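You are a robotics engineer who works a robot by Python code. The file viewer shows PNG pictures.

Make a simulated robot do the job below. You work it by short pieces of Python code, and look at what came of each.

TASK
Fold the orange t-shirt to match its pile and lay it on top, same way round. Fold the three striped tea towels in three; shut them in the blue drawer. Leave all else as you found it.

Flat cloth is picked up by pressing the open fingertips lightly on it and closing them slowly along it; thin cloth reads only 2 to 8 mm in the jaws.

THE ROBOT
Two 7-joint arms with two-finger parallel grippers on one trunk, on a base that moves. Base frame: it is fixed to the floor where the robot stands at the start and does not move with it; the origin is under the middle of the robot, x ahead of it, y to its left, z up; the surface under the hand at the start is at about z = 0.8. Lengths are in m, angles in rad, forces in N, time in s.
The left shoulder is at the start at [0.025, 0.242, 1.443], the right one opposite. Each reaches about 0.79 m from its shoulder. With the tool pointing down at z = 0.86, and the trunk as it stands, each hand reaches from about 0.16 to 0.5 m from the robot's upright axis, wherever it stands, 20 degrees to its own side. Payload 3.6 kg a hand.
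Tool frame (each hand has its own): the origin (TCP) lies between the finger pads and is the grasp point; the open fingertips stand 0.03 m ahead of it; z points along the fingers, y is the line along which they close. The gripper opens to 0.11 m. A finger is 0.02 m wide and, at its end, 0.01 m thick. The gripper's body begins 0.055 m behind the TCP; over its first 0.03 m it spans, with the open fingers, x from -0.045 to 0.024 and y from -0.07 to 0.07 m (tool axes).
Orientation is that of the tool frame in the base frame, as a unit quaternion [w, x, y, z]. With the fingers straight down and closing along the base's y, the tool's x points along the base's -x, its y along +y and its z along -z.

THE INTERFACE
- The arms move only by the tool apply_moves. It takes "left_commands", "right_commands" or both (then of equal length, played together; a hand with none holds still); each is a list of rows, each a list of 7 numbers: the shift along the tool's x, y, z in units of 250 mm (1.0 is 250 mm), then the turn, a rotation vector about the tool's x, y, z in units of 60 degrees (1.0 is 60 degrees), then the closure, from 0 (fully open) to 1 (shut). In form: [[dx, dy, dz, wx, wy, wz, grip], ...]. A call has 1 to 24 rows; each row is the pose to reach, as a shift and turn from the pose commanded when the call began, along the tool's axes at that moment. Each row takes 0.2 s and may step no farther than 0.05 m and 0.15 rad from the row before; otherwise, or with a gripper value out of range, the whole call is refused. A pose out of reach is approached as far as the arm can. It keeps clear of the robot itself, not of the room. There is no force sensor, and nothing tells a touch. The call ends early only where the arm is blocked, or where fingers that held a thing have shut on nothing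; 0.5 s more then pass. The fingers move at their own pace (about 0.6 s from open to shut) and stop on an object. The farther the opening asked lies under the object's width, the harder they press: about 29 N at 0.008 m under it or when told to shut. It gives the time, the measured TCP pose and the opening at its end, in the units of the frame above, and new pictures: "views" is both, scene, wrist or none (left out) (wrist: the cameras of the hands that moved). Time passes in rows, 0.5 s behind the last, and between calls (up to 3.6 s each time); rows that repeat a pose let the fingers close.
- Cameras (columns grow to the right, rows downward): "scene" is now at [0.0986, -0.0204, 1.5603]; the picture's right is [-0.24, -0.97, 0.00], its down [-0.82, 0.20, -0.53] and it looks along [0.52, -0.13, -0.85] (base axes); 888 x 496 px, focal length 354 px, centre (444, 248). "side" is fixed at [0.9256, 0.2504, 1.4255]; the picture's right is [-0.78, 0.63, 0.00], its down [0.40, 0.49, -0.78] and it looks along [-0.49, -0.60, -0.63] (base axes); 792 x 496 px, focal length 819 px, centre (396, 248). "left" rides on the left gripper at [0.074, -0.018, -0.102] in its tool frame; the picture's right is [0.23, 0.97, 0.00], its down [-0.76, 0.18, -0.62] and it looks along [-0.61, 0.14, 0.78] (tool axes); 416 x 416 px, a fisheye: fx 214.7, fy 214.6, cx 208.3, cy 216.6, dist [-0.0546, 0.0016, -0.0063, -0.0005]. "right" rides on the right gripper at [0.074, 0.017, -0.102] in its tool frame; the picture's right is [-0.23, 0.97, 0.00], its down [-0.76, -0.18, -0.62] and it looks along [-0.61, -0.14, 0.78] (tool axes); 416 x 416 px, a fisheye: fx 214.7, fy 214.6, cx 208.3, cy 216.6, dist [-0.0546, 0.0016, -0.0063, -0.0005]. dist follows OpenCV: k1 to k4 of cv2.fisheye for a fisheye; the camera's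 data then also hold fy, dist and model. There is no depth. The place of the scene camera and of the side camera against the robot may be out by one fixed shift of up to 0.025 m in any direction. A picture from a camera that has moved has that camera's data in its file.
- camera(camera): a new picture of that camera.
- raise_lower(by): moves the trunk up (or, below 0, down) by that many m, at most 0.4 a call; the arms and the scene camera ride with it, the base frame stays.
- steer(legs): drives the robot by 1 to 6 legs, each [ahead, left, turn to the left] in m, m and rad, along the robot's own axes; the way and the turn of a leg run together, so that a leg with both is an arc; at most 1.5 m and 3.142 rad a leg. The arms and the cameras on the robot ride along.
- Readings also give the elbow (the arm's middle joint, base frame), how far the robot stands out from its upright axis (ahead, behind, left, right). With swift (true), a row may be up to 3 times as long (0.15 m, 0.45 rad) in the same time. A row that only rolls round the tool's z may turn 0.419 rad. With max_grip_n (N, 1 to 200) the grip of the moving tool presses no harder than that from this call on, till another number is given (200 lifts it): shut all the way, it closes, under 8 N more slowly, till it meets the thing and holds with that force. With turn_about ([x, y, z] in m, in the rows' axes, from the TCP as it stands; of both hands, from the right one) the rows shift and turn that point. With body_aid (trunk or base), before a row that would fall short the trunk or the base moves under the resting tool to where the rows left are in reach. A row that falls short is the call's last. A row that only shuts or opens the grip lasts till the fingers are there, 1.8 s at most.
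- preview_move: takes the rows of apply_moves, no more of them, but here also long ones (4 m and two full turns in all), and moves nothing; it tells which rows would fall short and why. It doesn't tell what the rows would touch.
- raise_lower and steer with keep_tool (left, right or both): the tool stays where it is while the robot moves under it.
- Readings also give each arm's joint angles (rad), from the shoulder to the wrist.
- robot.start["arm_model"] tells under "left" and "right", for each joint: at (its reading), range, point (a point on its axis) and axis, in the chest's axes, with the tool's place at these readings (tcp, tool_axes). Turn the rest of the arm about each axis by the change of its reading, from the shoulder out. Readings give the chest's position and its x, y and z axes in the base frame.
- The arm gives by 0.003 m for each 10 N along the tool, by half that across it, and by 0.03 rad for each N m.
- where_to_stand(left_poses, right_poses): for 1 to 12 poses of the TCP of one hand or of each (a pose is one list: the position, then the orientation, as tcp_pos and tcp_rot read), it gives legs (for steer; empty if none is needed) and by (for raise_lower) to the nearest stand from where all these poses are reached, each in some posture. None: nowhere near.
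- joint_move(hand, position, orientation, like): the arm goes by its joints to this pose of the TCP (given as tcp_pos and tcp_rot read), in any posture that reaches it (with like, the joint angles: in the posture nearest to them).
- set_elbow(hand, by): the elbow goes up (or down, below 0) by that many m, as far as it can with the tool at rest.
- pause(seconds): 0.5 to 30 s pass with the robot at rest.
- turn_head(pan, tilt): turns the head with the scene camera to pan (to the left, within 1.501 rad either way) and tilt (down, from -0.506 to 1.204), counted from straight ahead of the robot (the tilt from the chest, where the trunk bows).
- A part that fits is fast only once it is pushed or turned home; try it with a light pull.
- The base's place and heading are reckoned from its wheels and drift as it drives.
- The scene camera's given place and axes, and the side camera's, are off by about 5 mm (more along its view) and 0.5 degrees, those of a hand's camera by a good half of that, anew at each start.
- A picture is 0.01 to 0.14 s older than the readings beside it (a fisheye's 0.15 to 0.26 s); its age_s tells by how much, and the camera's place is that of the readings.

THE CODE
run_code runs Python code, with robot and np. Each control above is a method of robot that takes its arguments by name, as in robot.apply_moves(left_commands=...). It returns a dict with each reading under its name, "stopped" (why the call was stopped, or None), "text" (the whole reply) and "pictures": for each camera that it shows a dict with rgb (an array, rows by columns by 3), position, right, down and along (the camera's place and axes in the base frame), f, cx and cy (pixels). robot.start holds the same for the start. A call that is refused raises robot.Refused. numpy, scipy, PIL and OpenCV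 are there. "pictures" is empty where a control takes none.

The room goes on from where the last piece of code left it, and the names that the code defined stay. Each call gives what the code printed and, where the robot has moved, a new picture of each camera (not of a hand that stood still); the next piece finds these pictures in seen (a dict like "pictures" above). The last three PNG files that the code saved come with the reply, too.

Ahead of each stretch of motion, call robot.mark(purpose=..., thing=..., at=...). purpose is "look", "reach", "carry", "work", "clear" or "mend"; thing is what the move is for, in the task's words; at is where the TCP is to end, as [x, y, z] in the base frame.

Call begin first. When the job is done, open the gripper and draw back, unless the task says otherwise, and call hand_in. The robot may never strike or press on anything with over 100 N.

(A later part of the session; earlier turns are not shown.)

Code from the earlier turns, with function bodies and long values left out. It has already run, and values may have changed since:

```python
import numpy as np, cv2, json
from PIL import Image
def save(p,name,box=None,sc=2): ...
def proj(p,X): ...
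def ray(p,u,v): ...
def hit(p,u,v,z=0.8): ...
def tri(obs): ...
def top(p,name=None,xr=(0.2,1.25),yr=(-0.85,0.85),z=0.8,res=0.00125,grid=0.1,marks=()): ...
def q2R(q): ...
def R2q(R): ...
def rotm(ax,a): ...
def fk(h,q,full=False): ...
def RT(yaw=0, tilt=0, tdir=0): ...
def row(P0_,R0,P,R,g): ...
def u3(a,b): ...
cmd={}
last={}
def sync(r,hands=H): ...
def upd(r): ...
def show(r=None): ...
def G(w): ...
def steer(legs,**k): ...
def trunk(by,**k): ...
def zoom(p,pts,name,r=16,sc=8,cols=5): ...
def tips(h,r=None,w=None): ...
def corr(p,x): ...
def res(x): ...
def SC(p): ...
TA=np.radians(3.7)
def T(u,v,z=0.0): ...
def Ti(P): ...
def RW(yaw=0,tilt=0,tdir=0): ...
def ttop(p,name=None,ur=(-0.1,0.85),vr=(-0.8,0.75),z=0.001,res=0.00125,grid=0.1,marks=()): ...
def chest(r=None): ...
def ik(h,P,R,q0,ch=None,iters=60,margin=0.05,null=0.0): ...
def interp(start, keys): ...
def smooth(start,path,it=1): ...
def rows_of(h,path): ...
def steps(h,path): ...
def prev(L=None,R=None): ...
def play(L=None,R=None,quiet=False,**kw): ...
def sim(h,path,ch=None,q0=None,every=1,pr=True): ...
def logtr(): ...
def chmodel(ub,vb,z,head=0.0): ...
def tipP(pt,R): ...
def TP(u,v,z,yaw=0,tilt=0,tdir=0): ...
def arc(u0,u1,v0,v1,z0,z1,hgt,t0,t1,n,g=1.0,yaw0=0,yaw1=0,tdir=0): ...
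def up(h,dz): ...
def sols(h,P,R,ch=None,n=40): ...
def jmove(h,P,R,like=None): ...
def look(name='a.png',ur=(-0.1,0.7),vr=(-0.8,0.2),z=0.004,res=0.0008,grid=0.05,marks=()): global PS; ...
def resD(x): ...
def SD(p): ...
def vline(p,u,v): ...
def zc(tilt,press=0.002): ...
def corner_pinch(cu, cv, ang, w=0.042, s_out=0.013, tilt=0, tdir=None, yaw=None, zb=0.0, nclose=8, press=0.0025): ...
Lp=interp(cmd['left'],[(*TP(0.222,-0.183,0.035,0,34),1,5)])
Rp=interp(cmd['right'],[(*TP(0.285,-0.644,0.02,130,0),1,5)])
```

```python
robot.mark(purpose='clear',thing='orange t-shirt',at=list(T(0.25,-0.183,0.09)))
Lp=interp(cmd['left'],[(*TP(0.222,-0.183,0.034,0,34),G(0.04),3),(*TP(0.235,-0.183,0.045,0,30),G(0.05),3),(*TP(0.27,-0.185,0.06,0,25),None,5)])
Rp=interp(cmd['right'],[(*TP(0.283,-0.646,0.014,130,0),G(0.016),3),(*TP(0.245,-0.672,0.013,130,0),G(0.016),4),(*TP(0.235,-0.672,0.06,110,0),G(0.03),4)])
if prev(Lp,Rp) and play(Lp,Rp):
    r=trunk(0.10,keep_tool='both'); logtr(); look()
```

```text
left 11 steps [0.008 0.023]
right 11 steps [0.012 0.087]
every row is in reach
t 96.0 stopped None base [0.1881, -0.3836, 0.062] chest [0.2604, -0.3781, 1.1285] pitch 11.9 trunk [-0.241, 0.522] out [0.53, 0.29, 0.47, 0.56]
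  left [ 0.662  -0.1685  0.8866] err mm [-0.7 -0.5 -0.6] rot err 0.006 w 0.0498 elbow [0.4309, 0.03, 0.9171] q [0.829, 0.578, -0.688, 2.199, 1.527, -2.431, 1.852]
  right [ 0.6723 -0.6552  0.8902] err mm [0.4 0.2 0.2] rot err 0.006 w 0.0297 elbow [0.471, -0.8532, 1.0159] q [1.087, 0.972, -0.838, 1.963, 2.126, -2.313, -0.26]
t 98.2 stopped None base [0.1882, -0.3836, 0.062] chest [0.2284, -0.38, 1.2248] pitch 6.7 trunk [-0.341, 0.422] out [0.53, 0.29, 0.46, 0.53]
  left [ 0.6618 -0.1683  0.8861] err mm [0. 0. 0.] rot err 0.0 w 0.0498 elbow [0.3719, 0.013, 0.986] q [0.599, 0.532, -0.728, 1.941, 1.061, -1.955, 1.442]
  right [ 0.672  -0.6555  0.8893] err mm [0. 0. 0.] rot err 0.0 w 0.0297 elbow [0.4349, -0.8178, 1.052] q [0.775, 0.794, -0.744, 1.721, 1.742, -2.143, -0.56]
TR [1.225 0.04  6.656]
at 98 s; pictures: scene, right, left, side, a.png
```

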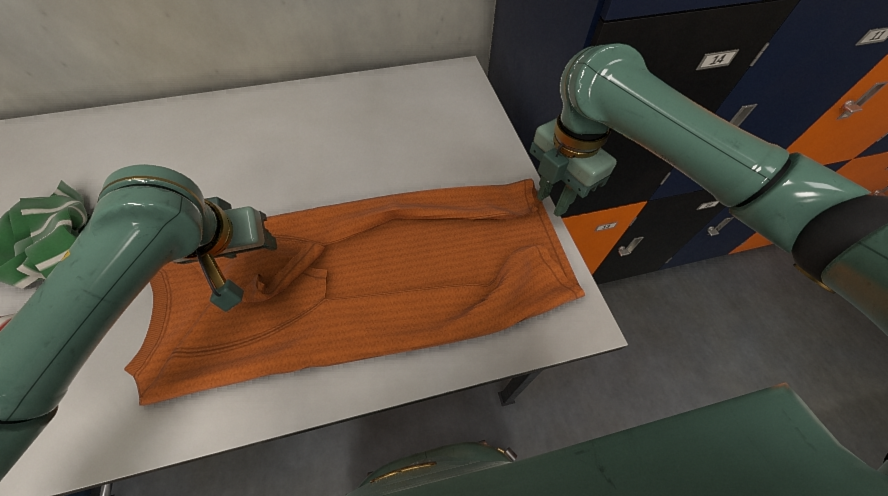

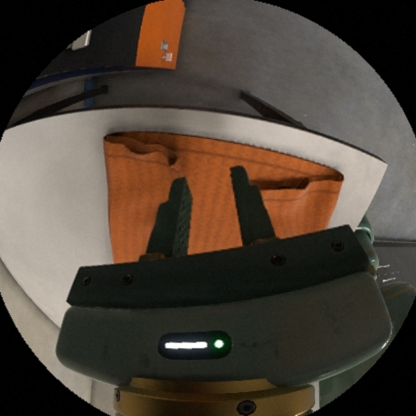

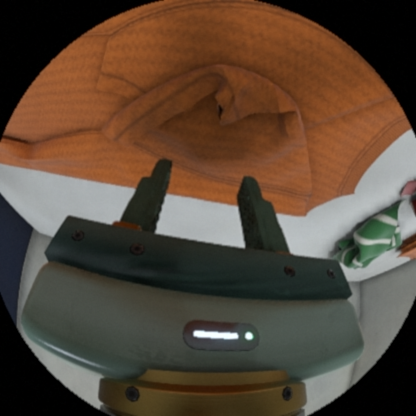

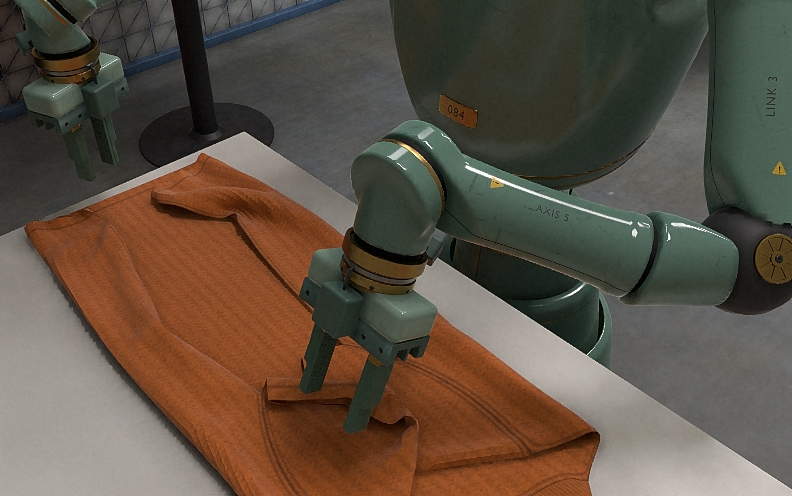

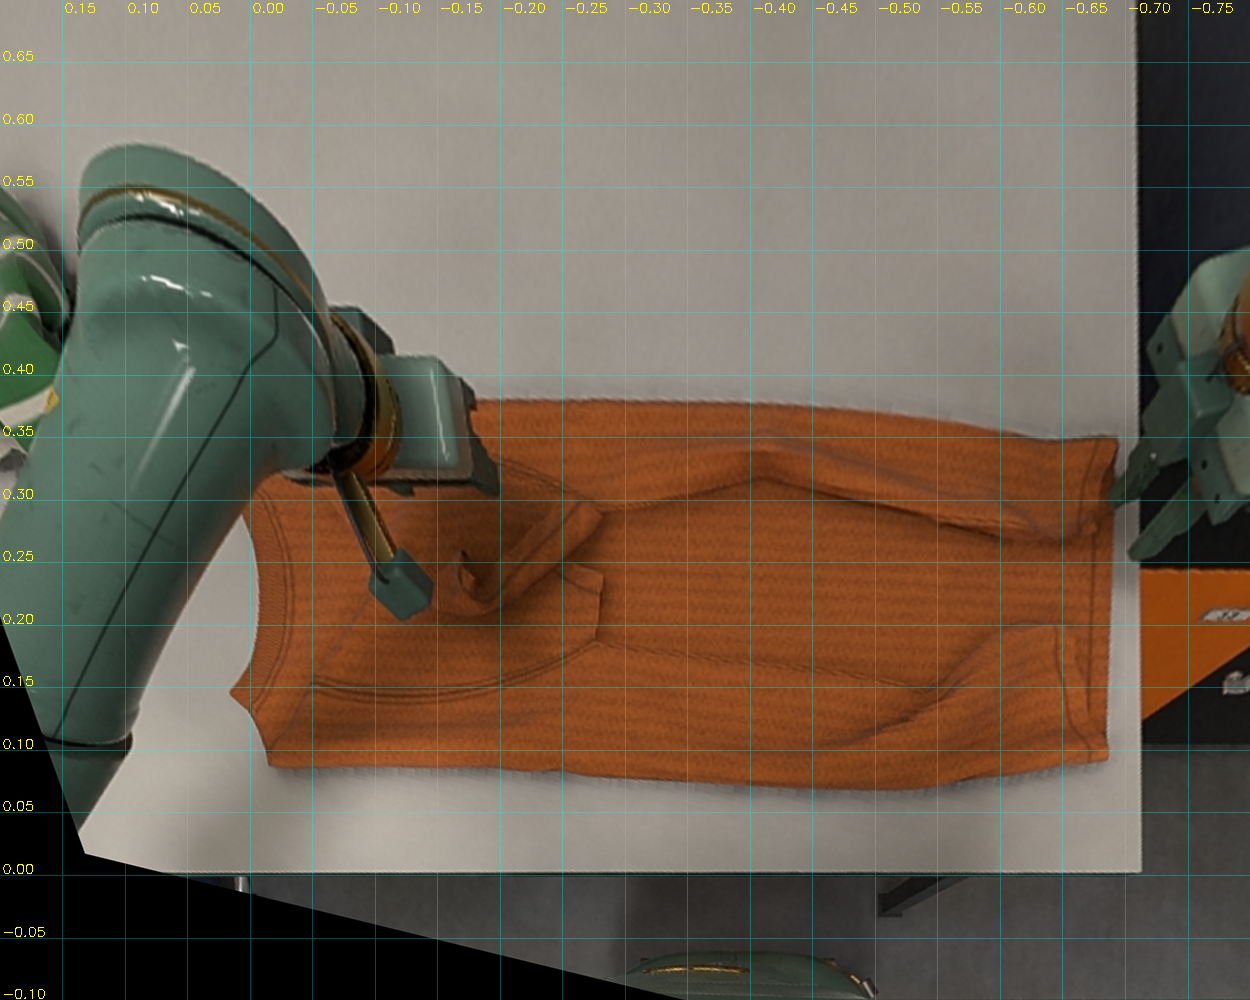

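```python
robot.mark(purpose='work',thing='orange t-shirt',at=list(T(0.13,-0.18,0.05)))
Lp=smooth(cmd['left'],interp(cmd['left'],[(*TP(0.285,-0.185,0.024,0,15),G(0.035),3),(*TP(0.255,-0.185,0.017,0,12),None,2),(*TP(0.15,-0.18,0.018,0,10),None,7),(*TP(0.14,-0.19,0.06,0,12),None,3),(*TP(0.22,-0.25,0.09,0,20),G(0.046),4)]))
Rp=smooth(cmd['right'],interp(cmd['right'],[(*TP(0.15,-0.60,0.08,30,5),G(0.046),19)]))
if prev(Lp,Rp): play(Lp,Rp); look()
def seg_d(a,b,c,d):
    t=np.linspace(0,1,12)[:,None]; A=a+(b-a)*t; B=c+(d-c)*t
    return np.linalg.norm(A[:,None]-B[None],axis=2).min()
def caps(h,pts,P,R):
    cam=P+R@np.array([0.074,-0.018 if h=='left' else 0.017,-0.102])
    return [(pts[1],pts[3],0.055),(pts[3],pts[5],0.05),(pts[5],P-0.07*R[:,2],0.045),(P-0.08*R[:,2]-0.05*R[:,1],P-0.08*R[:,2]+0.05*R[:,1],0.03),(cam,cam,0.022),(P-0.05*R[:,2],P+0.02*R[:,2],0.015)]
def sim2(L,R,ch=None,qL=None,qR=None,every=1):
    n=max(len(L),len(R)); L=list(L)+[L[-1]]*(n-len(L)); R=list(R)+[R[-1]]*(n-len(R))
    a=sim('left',L,ch,qL,pr=False); b=sim('right',R,ch,qR,pr=False)
    for i in range(n):
        if i%every and i!=n-1: continue
        cl=min(seg_d(x[0],x[1],y[0],y[1])-x[2]-y[2] for x in caps('left',a[i][3],*L[i][:2]) for y in caps('right',b[i][3],*R[i][:2]))
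        print(i,'L',a[i][0].round(1),'e%.3f'%(a[i][1]+0.1*a[i][2]),Ti(a[i][3][3]).round(2),'R',b[i][0].round(1),'e%.3f'%(b[i][1]+0.1*b[i][2]),Ti(b[i][3][3]).round(2),'gap %.3f'%cl)
    return a[-1][0],b[-1][0]
def chmodel(ub,vb,z,head=0.0):
    zs=[0.9,1.0,1.13,1.2,1.225,1.284,1.404,1.443,1.65]; p=np.radians(np.interp(z,zs,[34,23,11.8,7.8,6.66,4.3,1.3,0.8,0])); x=np.interp(z,zs,[.2,.14,.072,.051,.042,.030,.013,.0085,0.003]); a=TA+np.radians(head)
    c=T(ub,vb); return np.array([c[0]+x*np.cos(a),c[1]+x*np.sin(a),z]),rotm([0,0,1],a)@rotm([0,1,0],p)
ch=chmodel(-0.23,-0.39,1.225,-30)
Lq=[(*TP(0.325,v,z,0,20),1) for v,z in((-0.645,0.05),(-0.645,0),(-0.56,0.08),(-0.47,0.15),(-0.39,0.09),(-0.32,0.02))]
Rq=[(*TP(0.115,v,z,0,10),1) for v,z in((-0.645,0.05),(-0.645,0),(-0.56,0.08),(-0.47,0.15),(-0.39,0.09),(-0.32,0.02))]
sim2(Lq,Rq,ch)
```

```text
left 19 steps [0.025 0.058]
right 19 steps [0.006 0.074]
every row is in reach
t 102.5 stopped None base [0.1882, -0.3836, 0.062] chest [0.2272, -0.3801, 1.2277] pitch 6.5 trunk [-0.341, 0.422] out [0.46, 0.29, 0.42, 0.54]
  left [ 0.62   -0.2358  0.9187] err mm [0.6 0.1 0.5] rot err 0.004 w 0.0465 elbow [0.3991, -0.0221, 0.987] q [0.681, 0.41, -0.848, 2.047, 1.328, -2.356, 1.855]
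  right [ 0.58   -0.5886  0.9107] err mm [0.2 0.6 0.8] rot err 0.004 w 0.0449 elbow [0.42, -0.839, 1.0662] q [0.764, 0.892, -0.946, 2.19, 1.686, -2.103, 1.257]
0 L [ 1.  -0.1 -0.9  1.   0.9 -1.9  1.9] e0.000 [ 0.15 -0.37  0.25] R [ 0.9  0.4 -1.1  1.9  1.4 -2.1  1.4] e0.000 [-0.15 -0.81  0.21] gap 0.047
1 L [ 1.  -0.1 -1.   0.8  0.8 -1.7  1.8] e0.000 [ 0.14 -0.38  0.25] R [ 0.8  0.3 -1.1  1.8  1.3 -2.   1.2] e0.000 [-0.17 -0.79  0.19] gap 0.047
2 L [ 0.9  0.2 -0.8  1.5  1.1 -2.3  2. ] e0.000 [ 0.16 -0.3   0.21] R [ 0.9  0.2 -1.2  1.9  1.6 -2.3  1.7] e0.000 [-0.11 -0.77  0.22] gap 0.047
3 L [ 1.   0.5 -0.9  1.9  1.7 -2.5  2.4] e0.000 [ 0.21 -0.2   0.26] R [ 1.2 -0.1 -1.4  1.8  1.8 -2.3  2.1] e0.000 [-0.03 -0.73  0.29] gap 0.047
4 L [ 0.7  0.7 -0.7  2.   1.4 -2.3  2.1] e0.000 [ 0.17 -0.12  0.22] R [ 1.1 -0.3 -1.5  1.6  1.6 -2.2  2. ] e0.000 [-0.04 -0.65  0.25] gap 0.047
5 L [ 0.4  0.8 -0.5  2.   1.1 -1.9  1.8] e0.000 [ 0.12 -0.06  0.21] R [ 0.9 -0.4 -1.6  1.3  1.2 -2.   1.8] e0.077 [-0.07 -0.61  0.21] gap 0.047
at 103 s; pictures: scene, right, left, side, a.png
```

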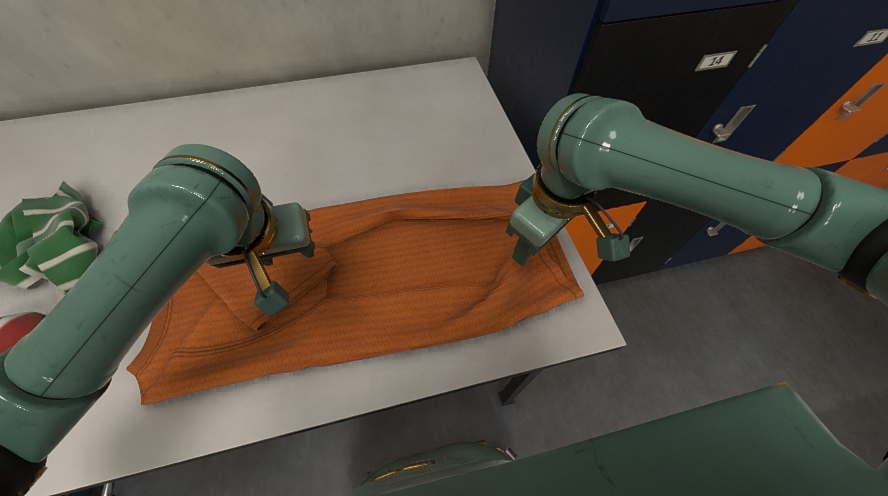

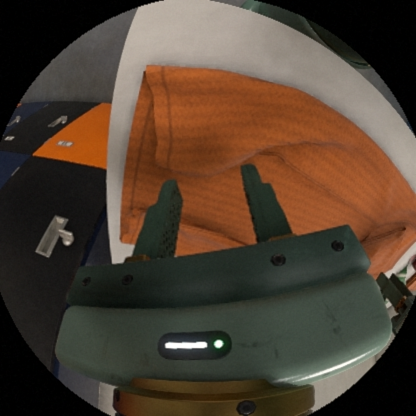

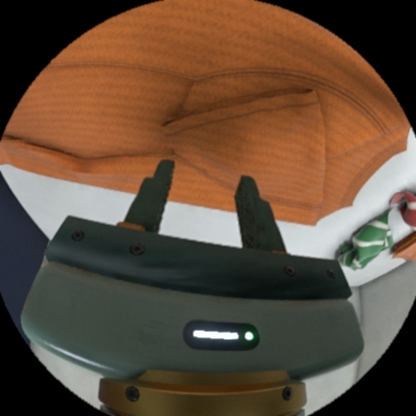

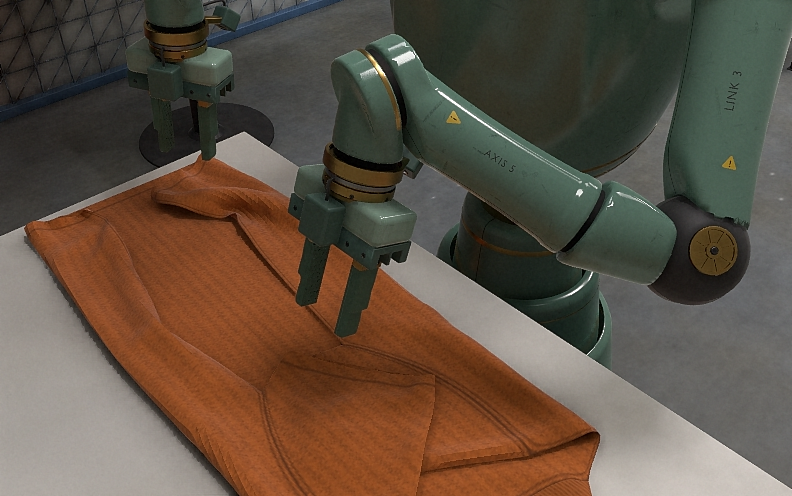

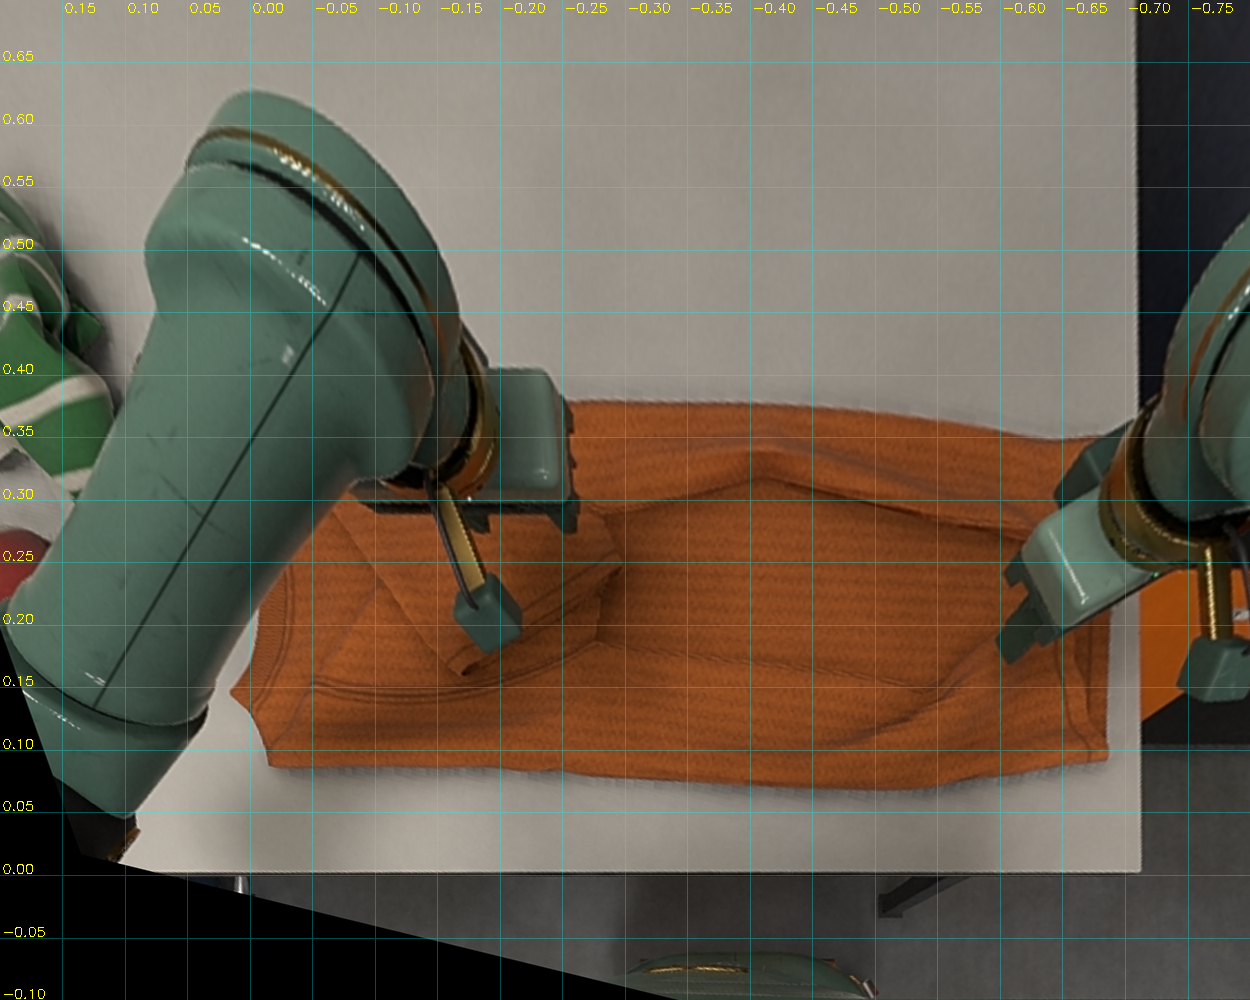

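```python
robot.mark(purpose='reach',thing='orange t-shirt',at=list(T(0.32,-0.645,0.03)))
r=steer([[0.0,-0.01,-np.radians(30)]])
print(Ti(np.array(last['robot x, y, heading'][:2])))
Lp=smooth(cmd['left'],interp(cmd['left'],[(*TP(0.325,-0.645,0.055,0,18),G(0.046),7)]))
Rp=smooth(cmd['right'],interp(cmd['right'],[(*TP(0.115,-0.645,0.055,0,8),G(0.046),7)]))
sim2(Lp,Rp,every=3)
if prev(Lp,Rp):
    play(Lp,Rp,views='wrist')
def wl(h,name=None,half=0.1,z=0.006,res=0.0004,c=None,marks=()):
    p=robot.camera(camera=h)['pictures'][h]
    if c is None: c=Ti(cmd[h][0]+0.03*cmd[h][1][:,2])
    return ttop(p,name,(c[0]-half,c[0]+half),(c[1]-half,c[1]+half),z=z,res=res,grid=0.025,marks=marks)[:int(2*half/res)-1,:int(2*half/res)-1]
Image.fromarray(np.hstack([wl('left',half=0.12),wl('right',half=0.12)])).save('a.png')
```

```text
t 104.7 stopped None base [0.1844, -0.3915, -0.451] chest [0.2219, -0.4105, 1.2276] pitch 6.5 trunk [-0.341, 0.422] out [0.46, 0.3, 0.42, 0.54]
  left [ 0.6345 -0.4759  0.9186] err mm [0. 0. 0.] rot err 0.0 w 0.0465 elbow [0.5461, -0.1811, 0.987] q [0.679, 0.412, -0.848, 2.051, 1.328, -2.356, 1.855]
  right [ 0.4282 -0.7646  0.9104] err mm [0. 0. 0.] rot err 0.0 w 0.0449 elbow [0.1661, -0.904, 1.066] q [0.764, 0.892, -0.946, 2.19, 1.686, -2.103, 1.255]
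[-0.23442751 -0.37715799  0.        ]
0 L [ 0.7  0.4 -0.9  1.9  1.3 -2.3  1.9] e0.000 [ 0.15 -0.21  0.19] R [ 0.8  0.8 -1.   2.2  1.7 -2.1  1.3] e0.000 [-0.26 -0.88  0.26] gap 0.176
3 L [ 0.9  0.2 -0.9  1.5  1.2 -2.1  1.9] e0.000 [ 0.16 -0.29  0.22] R [ 0.9  0.6 -1.1  2.   1.6 -2.1  1.4] e0.000 [-0.2  -0.86  0.25] gap 0.086
6 L [ 1.1 -0.1 -1.   0.8  1.  -1.8  1.8] e0.000 [ 0.15 -0.38  0.28] R [ 1.   0.4 -1.2  1.8  1.5 -2.   1.4] e0.000 [-0.15 -0.82  0.24] gap 0.047
left 7 steps [0.027 0.073]
right 7 steps [0.025 0.012]
every row is in reach
t 106.6 stopped None base [0.1844, -0.3915, -0.451] chest [0.2217, -0.41, 1.2279] pitch 6.5 trunk [-0.341, 0.422] out [0.64, 0.3, 0.3, 0.4]
  left [ 0.7506 -0.6223  0.884 ] err mm [-0.1  1.   0.5] rot err 0.005 w 0.0465 elbow [0.558, -0.3688, 1.0719] q [1.101, -0.12, -0.887, 0.826, 0.939, -1.834, 1.791]
  right [ 0.5461 -0.6359  0.885 ] err mm [-0.1  0.6  0.3] rot err 0.004 w 0.0449 elbow [0.294, -0.8111, 1.02] q [0.887, 0.37, -1.103, 1.822, 1.513, -2.121, 1.379]
at 107 s; pictures: scene, right, left, side, a.png
```

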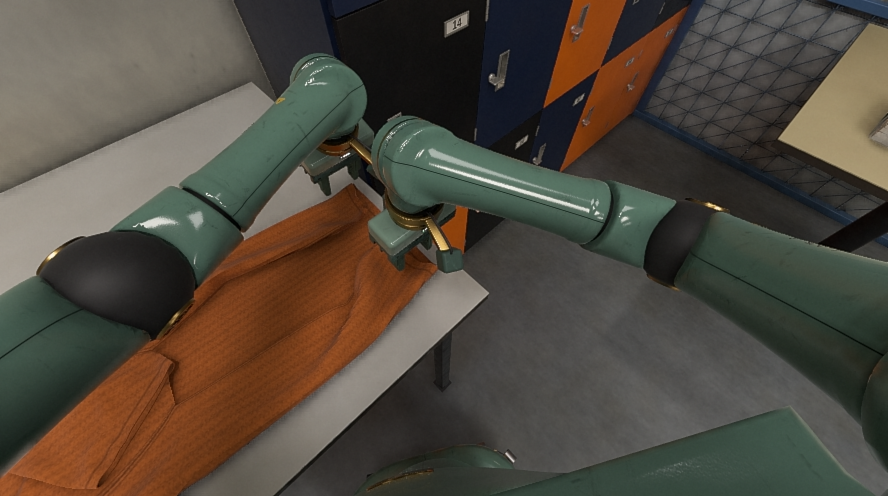

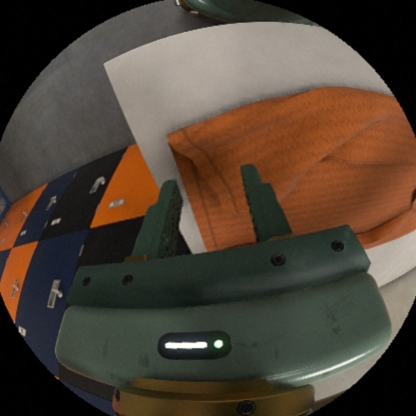

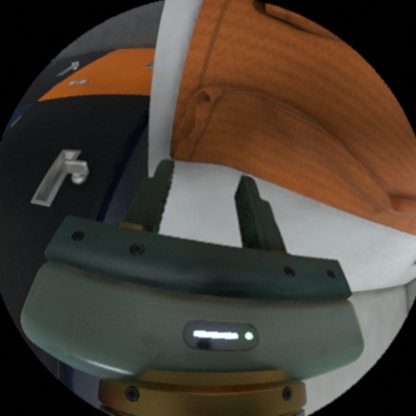

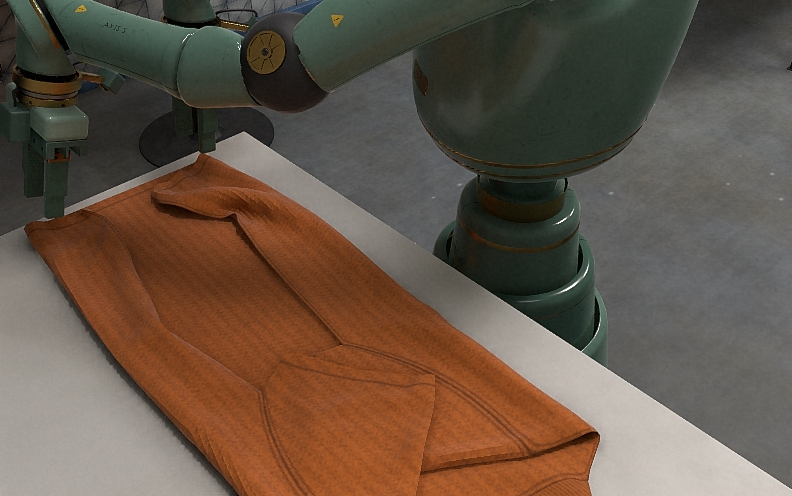

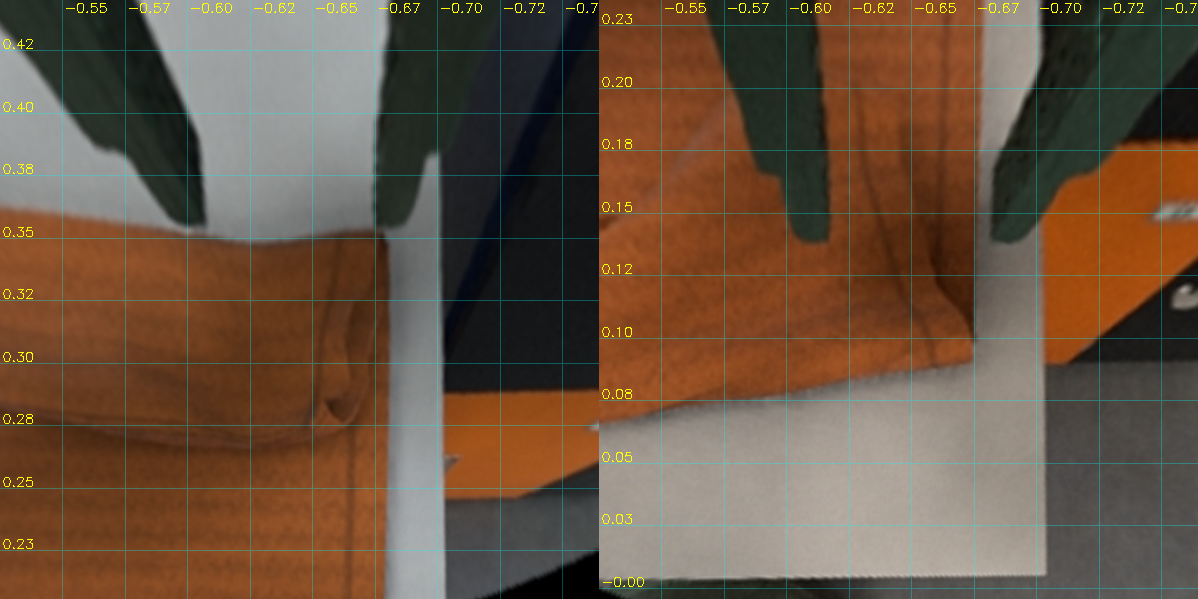

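```python
def pinch_path(start,u,v,yaw,tilt=0,tdir=0,w=0.046,shift=(0,0),zb=0.0,press=0.002,napp=3,nclose=9,hover=0.018):
    z=zb+zc(tilt,press)
    return interp(start,[(*TP(u,v,z+hover,yaw,tilt,tdir),G(w),napp),(*TP(u,v,z,yaw,tilt,tdir),None,2),(None,None,None,1),(*TP(u+shift[0],v+shift[1],z,yaw,tilt,tdir),1.0,nclose),(None,None,None,1)])
Lp=pinch_path(cmd['left'],0.331,-0.639,0,18,shift=(0,0.015),zb=0.002)
Rp=pinch_path(cmd['right'],0.111,-0.636,0,8,shift=(0,0.015),zb=0.001)
if prev(Lp,Rp): play(Lp,Rp)
```

```text
left 16 steps [0.011 0.   ]
right 16 steps [0.012 0.   ]
every row is in reach
t 110.0 stopped None base [0.1844, -0.3915, -0.451] chest [0.2216, -0.4102, 1.2274] pitch 6.5 trunk [-0.341, 0.422] out [0.63, 0.3, 0.3, 0.38]
  left [ 0.7548 -0.603   0.8377] err mm [-0.5 -1.1  3.1] rot err 0.012 w 0.0086 elbow [0.5558, -0.3528, 1.0519] q [1.035, -0.075, -0.918, 0.813, 0.869, -1.688, 1.726]
  right [ 0.5409 -0.6127  0.8348] err mm [0.2 0.1 1.7] rot err 0.005 w 0.0023 elbow [0.2839, -0.786, 0.9941] q [0.782, 0.311, -1.129, 1.744, 1.323, -2.011, 1.302]
at 110 s; pictures: scene, right, left, side
```

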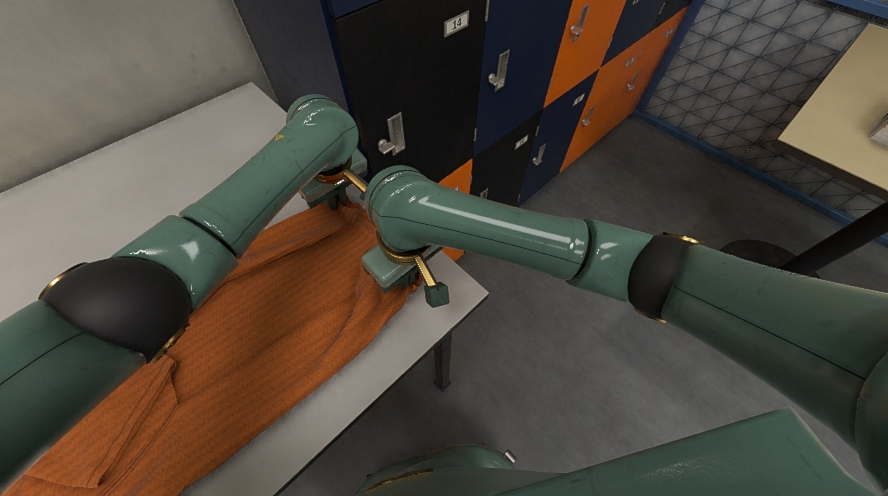

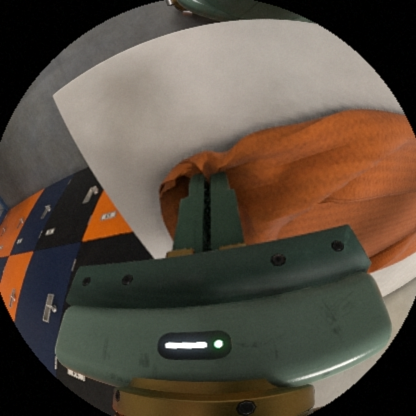

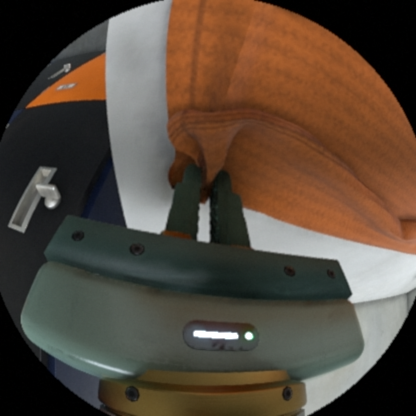

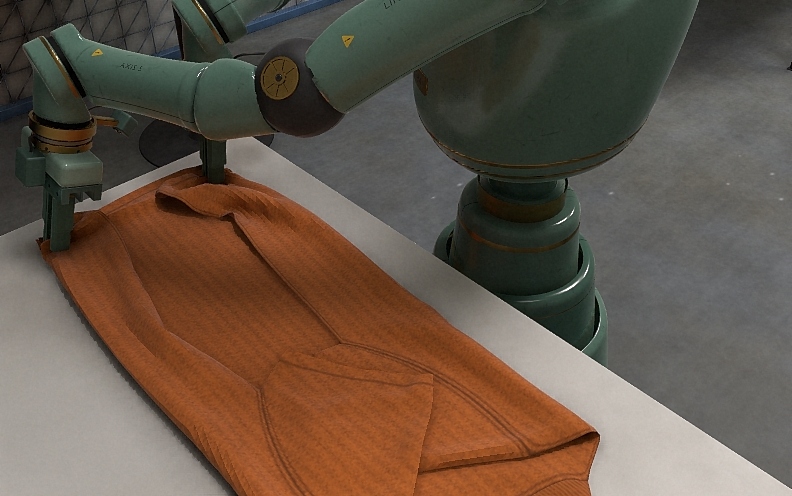

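```python
robot.mark(purpose='work',thing='orange t-shirt',at=list(T(0.33,-0.07,0.05)))
Lp=smooth(cmd['left'],interp(cmd['left'],[(*TP(0.333,-0.585,0.06,0,18),1,4),(*TP(0.337,-0.49,0.15,0,18),1,7)]))
Rp=smooth(cmd['right'],interp(cmd['right'],[(*TP(0.110,-0.582,0.06,0,8),1,4),(*TP(0.108,-0.487,0.15,0,8),1,7)]))
if prev(Lp,Rp): play(Lp,Rp)
```

```text
left 11 steps [0.019 0.   ]
right 11 steps [0.019 0.   ]
every row is in reach
t 112.7 stopped None base [0.1844, -0.3915, -0.451] chest [0.2221, -0.41, 1.2275] pitch 6.5 trunk [-0.341, 0.422] out [0.58, 0.3, 0.4, 0.3]
  left [ 0.7521 -0.4668  0.9784] err mm [-0.6  1.  -0.1] rot err 0.006 w 0.0086 elbow [0.5939, -0.2261, 1.0389] q [0.942, 0.335, -0.707, 1.674, 1.55, -2.59, 2.244]
  right [ 0.5284 -0.479   0.9801] err mm [-0.6  0.3  0.4] rot err 0.004 w 0.0023 elbow [0.3951, -0.7341, 1.0799] q [1.176, 0.014, -1.318, 1.874, 1.899, -2.393, 2.066]
at 113 s; pictures: scene, right, left, side
```

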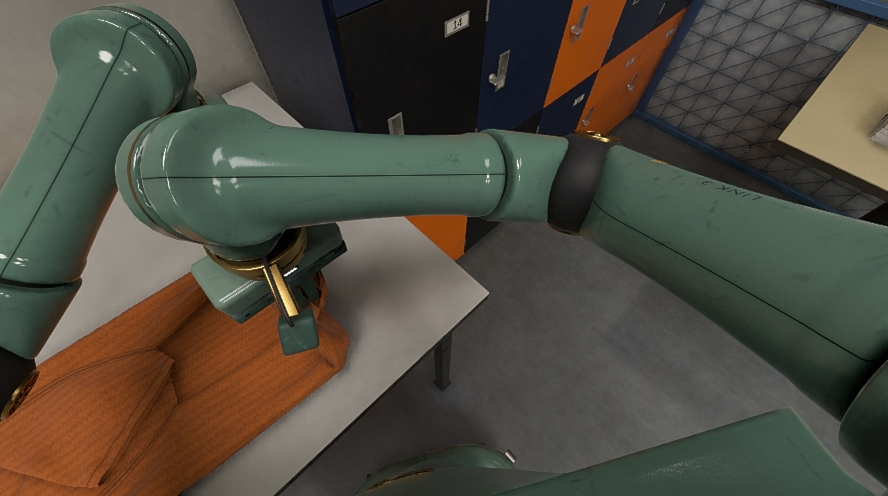

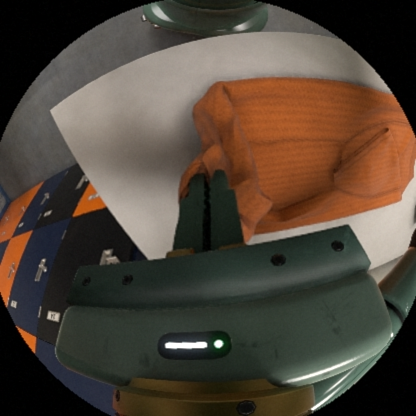

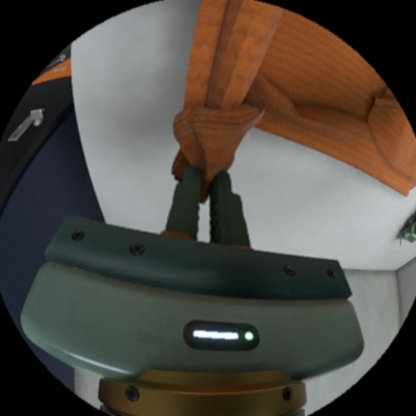

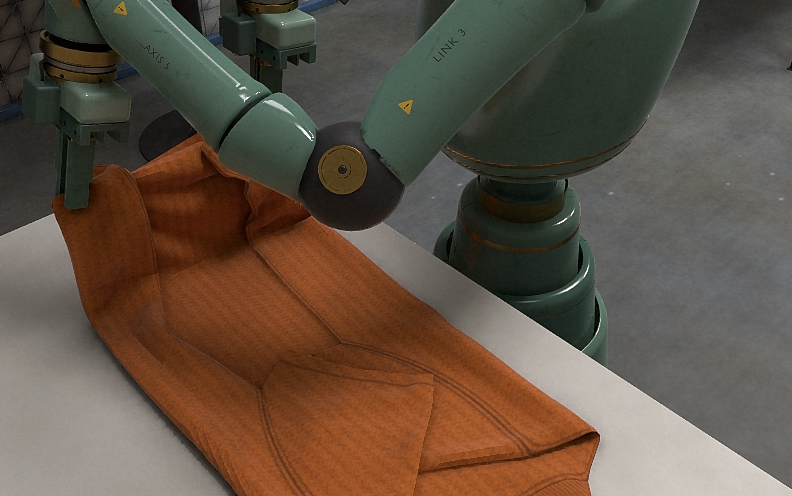

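```python
def baseT():
    b=last['robot x, y, heading']; t=Ti(np.array(b[:2])); return t[0],t[1],np.degrees(b[2]-TA)
def leg_to(u,v,head):
    u0,v0,h0=baseT(); a=np.radians(h0); du,dv=u-u0,v-v0; th=np.radians(head-h0)
    x=du*np.cos(a)+dv*np.sin(a); y=-du*np.sin(a)+dv*np.cos(a)
    if abs(th)>1e-3:   # undo the arc
        k=(th/2)/np.sin(th/2); x,y=k*(x*np.cos(th/2)+y*np.sin(th/2)),k*(-x*np.sin(th/2)+y*np.cos(th/2))
    return [float(x),float(y),float(th)]
def tipT(h): return Ti(cmd[h][0]+0.03*cmd[h][1][:,2])
u0,v0,h0=baseT()
r=steer([leg_to(u0,v0+0.31,h0)]); print(baseT(),tipT('left'),tipT('right'))
```

```text
t 116.4 stopped None base [0.1635, -0.0796, -0.445] chest [0.2003, -0.0943, 1.2276] pitch 6.5 trunk [-0.341, 0.422] out [0.58, 0.31, 0.4, 0.3]
  left [ 0.7301 -0.1529  0.9785] err mm [0. 0. 0.] rot err 0.0 w 0.0086 elbow [0.572, 0.088, 1.039] q [0.942, 0.333, -0.707, 1.67, 1.55, -2.592, 2.244]
  right [ 0.5062 -0.1639  0.9803] err mm [0. 0. 0.] rot err 0.0 w 0.0023 elbow [0.3721, -0.4191, 1.0802] q [1.178, 0.014, -1.318, 1.876, 1.899, -2.393, 2.068]
(np.float64(-0.23515632174867274), np.float64(-0.06455938616215863), np.float64(-29.196621883321637)) [ 0.33489529 -0.1743348   0.14999854] [ 0.1055197  -0.17088153  0.15058581]
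at 116 s; pictures: scene, right, left, side
```

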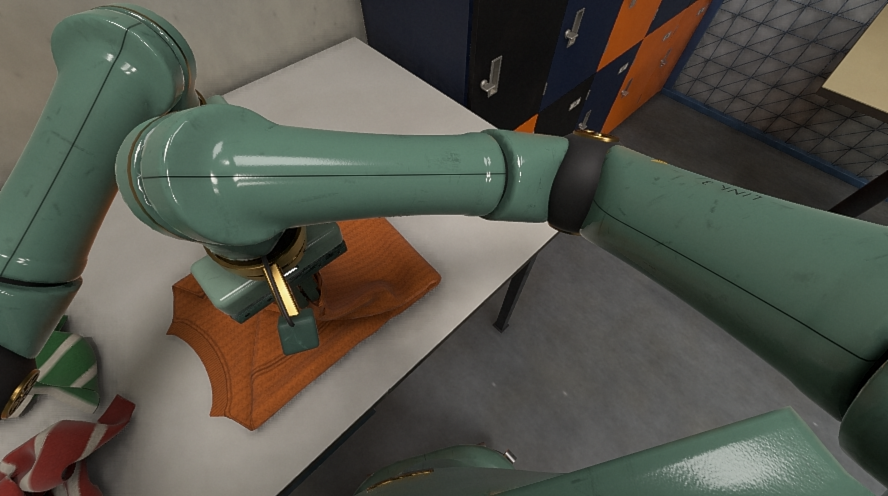

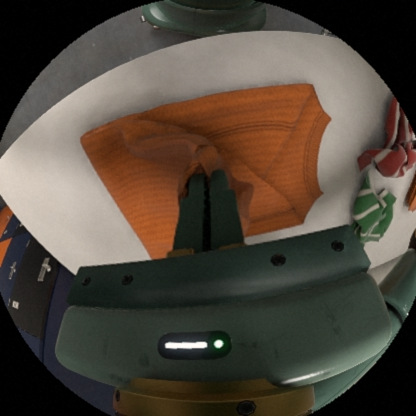

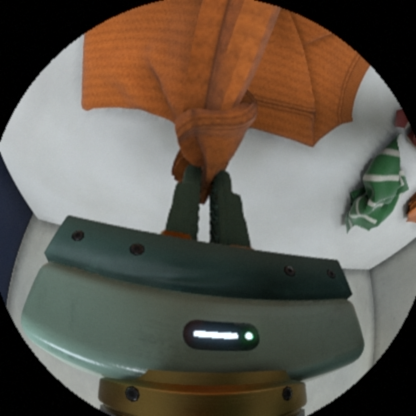

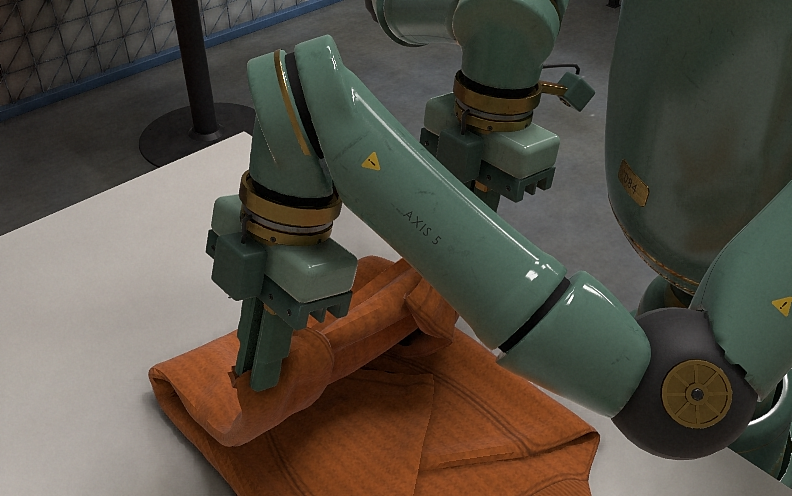

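```python
show()
pl=robot.camera(camera='left')['pictures']['left']; pr=robot.camera(camera='right')['pictures']['right']
a=ttop(pl,None,(-0.05,0.45),(-0.5,0.1),z=0.008,res=0.0008,grid=0.05); b=ttop(pr,None,(-0.05,0.45),(-0.5,0.1),z=0.008,res=0.0008,grid=0.05)
Image.fromarray(np.hstack([a,b])).save('a.png')
look('b.png',ur=(-0.05,0.5),vr=(-0.75,0.2),z=0.006)
```

```text
t 116.4 stopped None base [0.1635, -0.0796, -0.445] chest [0.2003, -0.0943, 1.2276] pitch 6.5 trunk [-0.341, 0.422] out [0.58, 0.31, 0.4, 0.3]
  left [ 0.7301 -0.1529  0.9785] err mm [0. 0. 0.] rot err 0.0 w 0.0086 elbow [0.572, 0.088, 1.039] q [0.942, 0.333, -0.707, 1.67, 1.55, -2.592, 2.244]
  right [ 0.5062 -0.1639  0.9803] err mm [0. 0. 0.] rot err 0.0 w 0.0023 elbow [0.3721, -0.4191, 1.0802] q [1.178, 0.014, -1.318, 1.876, 1.899, -2.393, 2.068]
at 121 s; pictures: a.png, b.png
```

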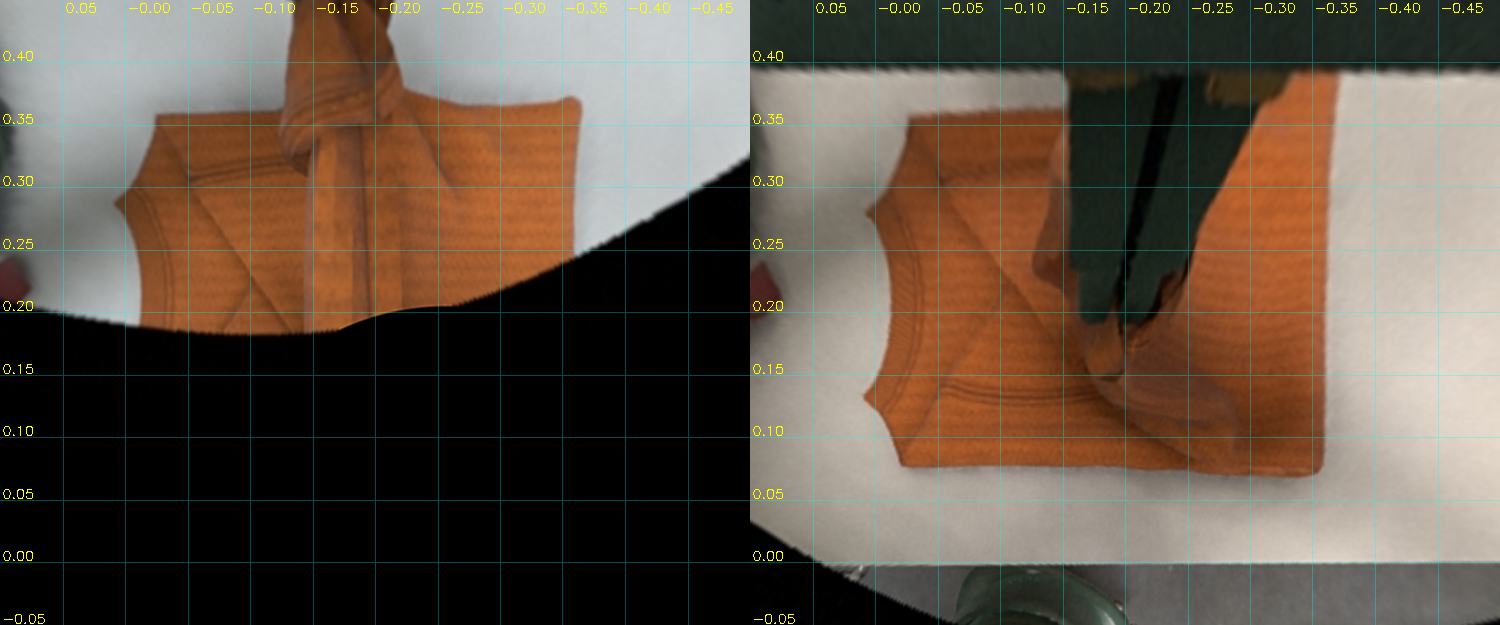

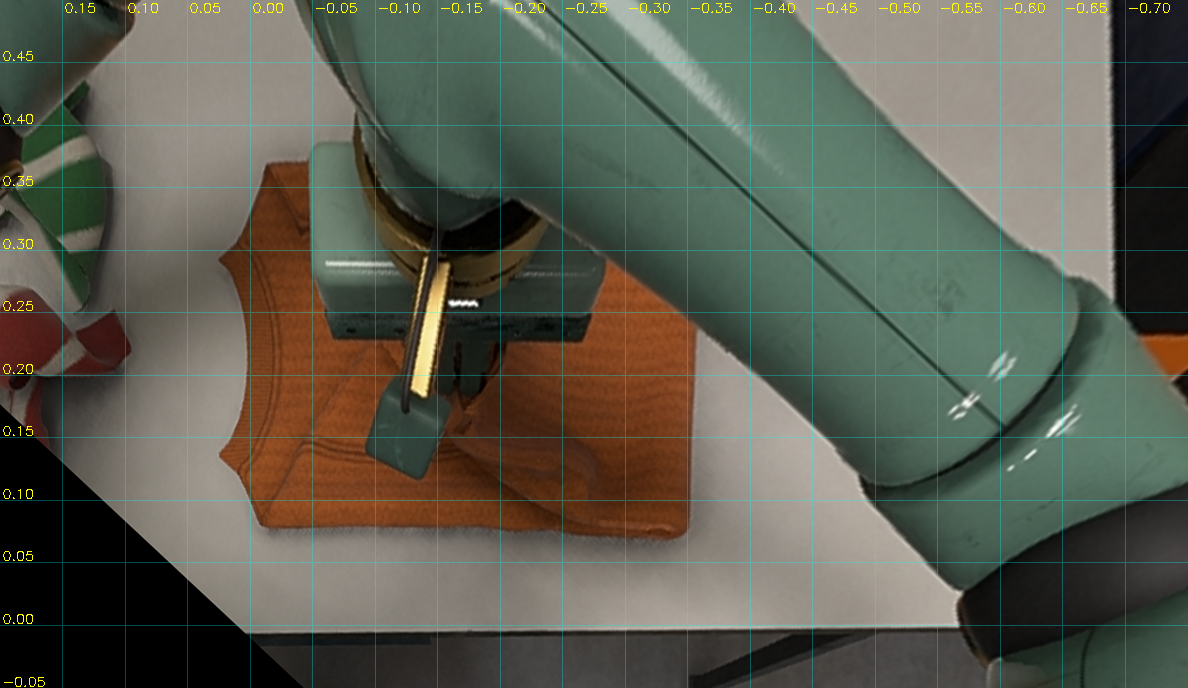

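```python
robot.mark(purpose='work',thing='orange t-shirt',at=list(T(0.337,-0.122,0.06)))
Lp=smooth(cmd['left'],interp(cmd['left'],[(*TP(0.337,-0.135,0.085,0,18),1,4),(*TP(0.338,-0.120,0.032,0,18),1,4)]))
Rp=smooth(cmd['right'],interp(cmd['right'],[(*TP(0.102,-0.133,0.085,0,8),1,4),(*TP(0.098,-0.118,0.028,0,8),1,4)]))
if prev(Lp,Rp): play(Lp,Rp)
def wl2(name='a.png',ur=(-0.05,0.45),vr=(-0.5,0.1),z=0.008,res=0.0008):
    global pl,pr
    pl=robot.camera(camera='left')['pictures']['left']; pr=robot.camera(camera='right')['pictures']['right']
    Image.fromarray(np.hstack([ttop(pl,None,ur,vr,z=z,res=res,grid=0.05),ttop(pr,None,ur,vr,z=z,res=res,grid=0.05)])).save(name)
wl2()
```

```text
left 8 steps [0.019 0.001]
right 8 steps [0.019 0.001]
every row is in reach
t 122.6 stopped None base [0.1635, -0.0796, -0.445] chest [0.2002, -0.0946, 1.2275] pitch 6.5 trunk [-0.341, 0.422] out [0.55, 0.31, 0.44, 0.3]
  left [ 0.7294 -0.098   0.8607] err mm [-0.4  0.5  0.2] rot err 0.004 w 0.0086 elbow [0.5349, 0.151, 0.999] q [0.698, 0.475, -0.726, 1.658, 1.129, -2.061, 1.859]
  right [ 0.4951 -0.1117  0.8581] err mm [-0.1 -0.   0.4] rot err 0.004 w 0.0023 elbow [0.3281, -0.3623, 1.002] q [0.857, -0.089, -1.417, 1.655, 1.37, -2.155, 1.791]
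at 123 s; pictures: scene, right, left, side, a.png
```

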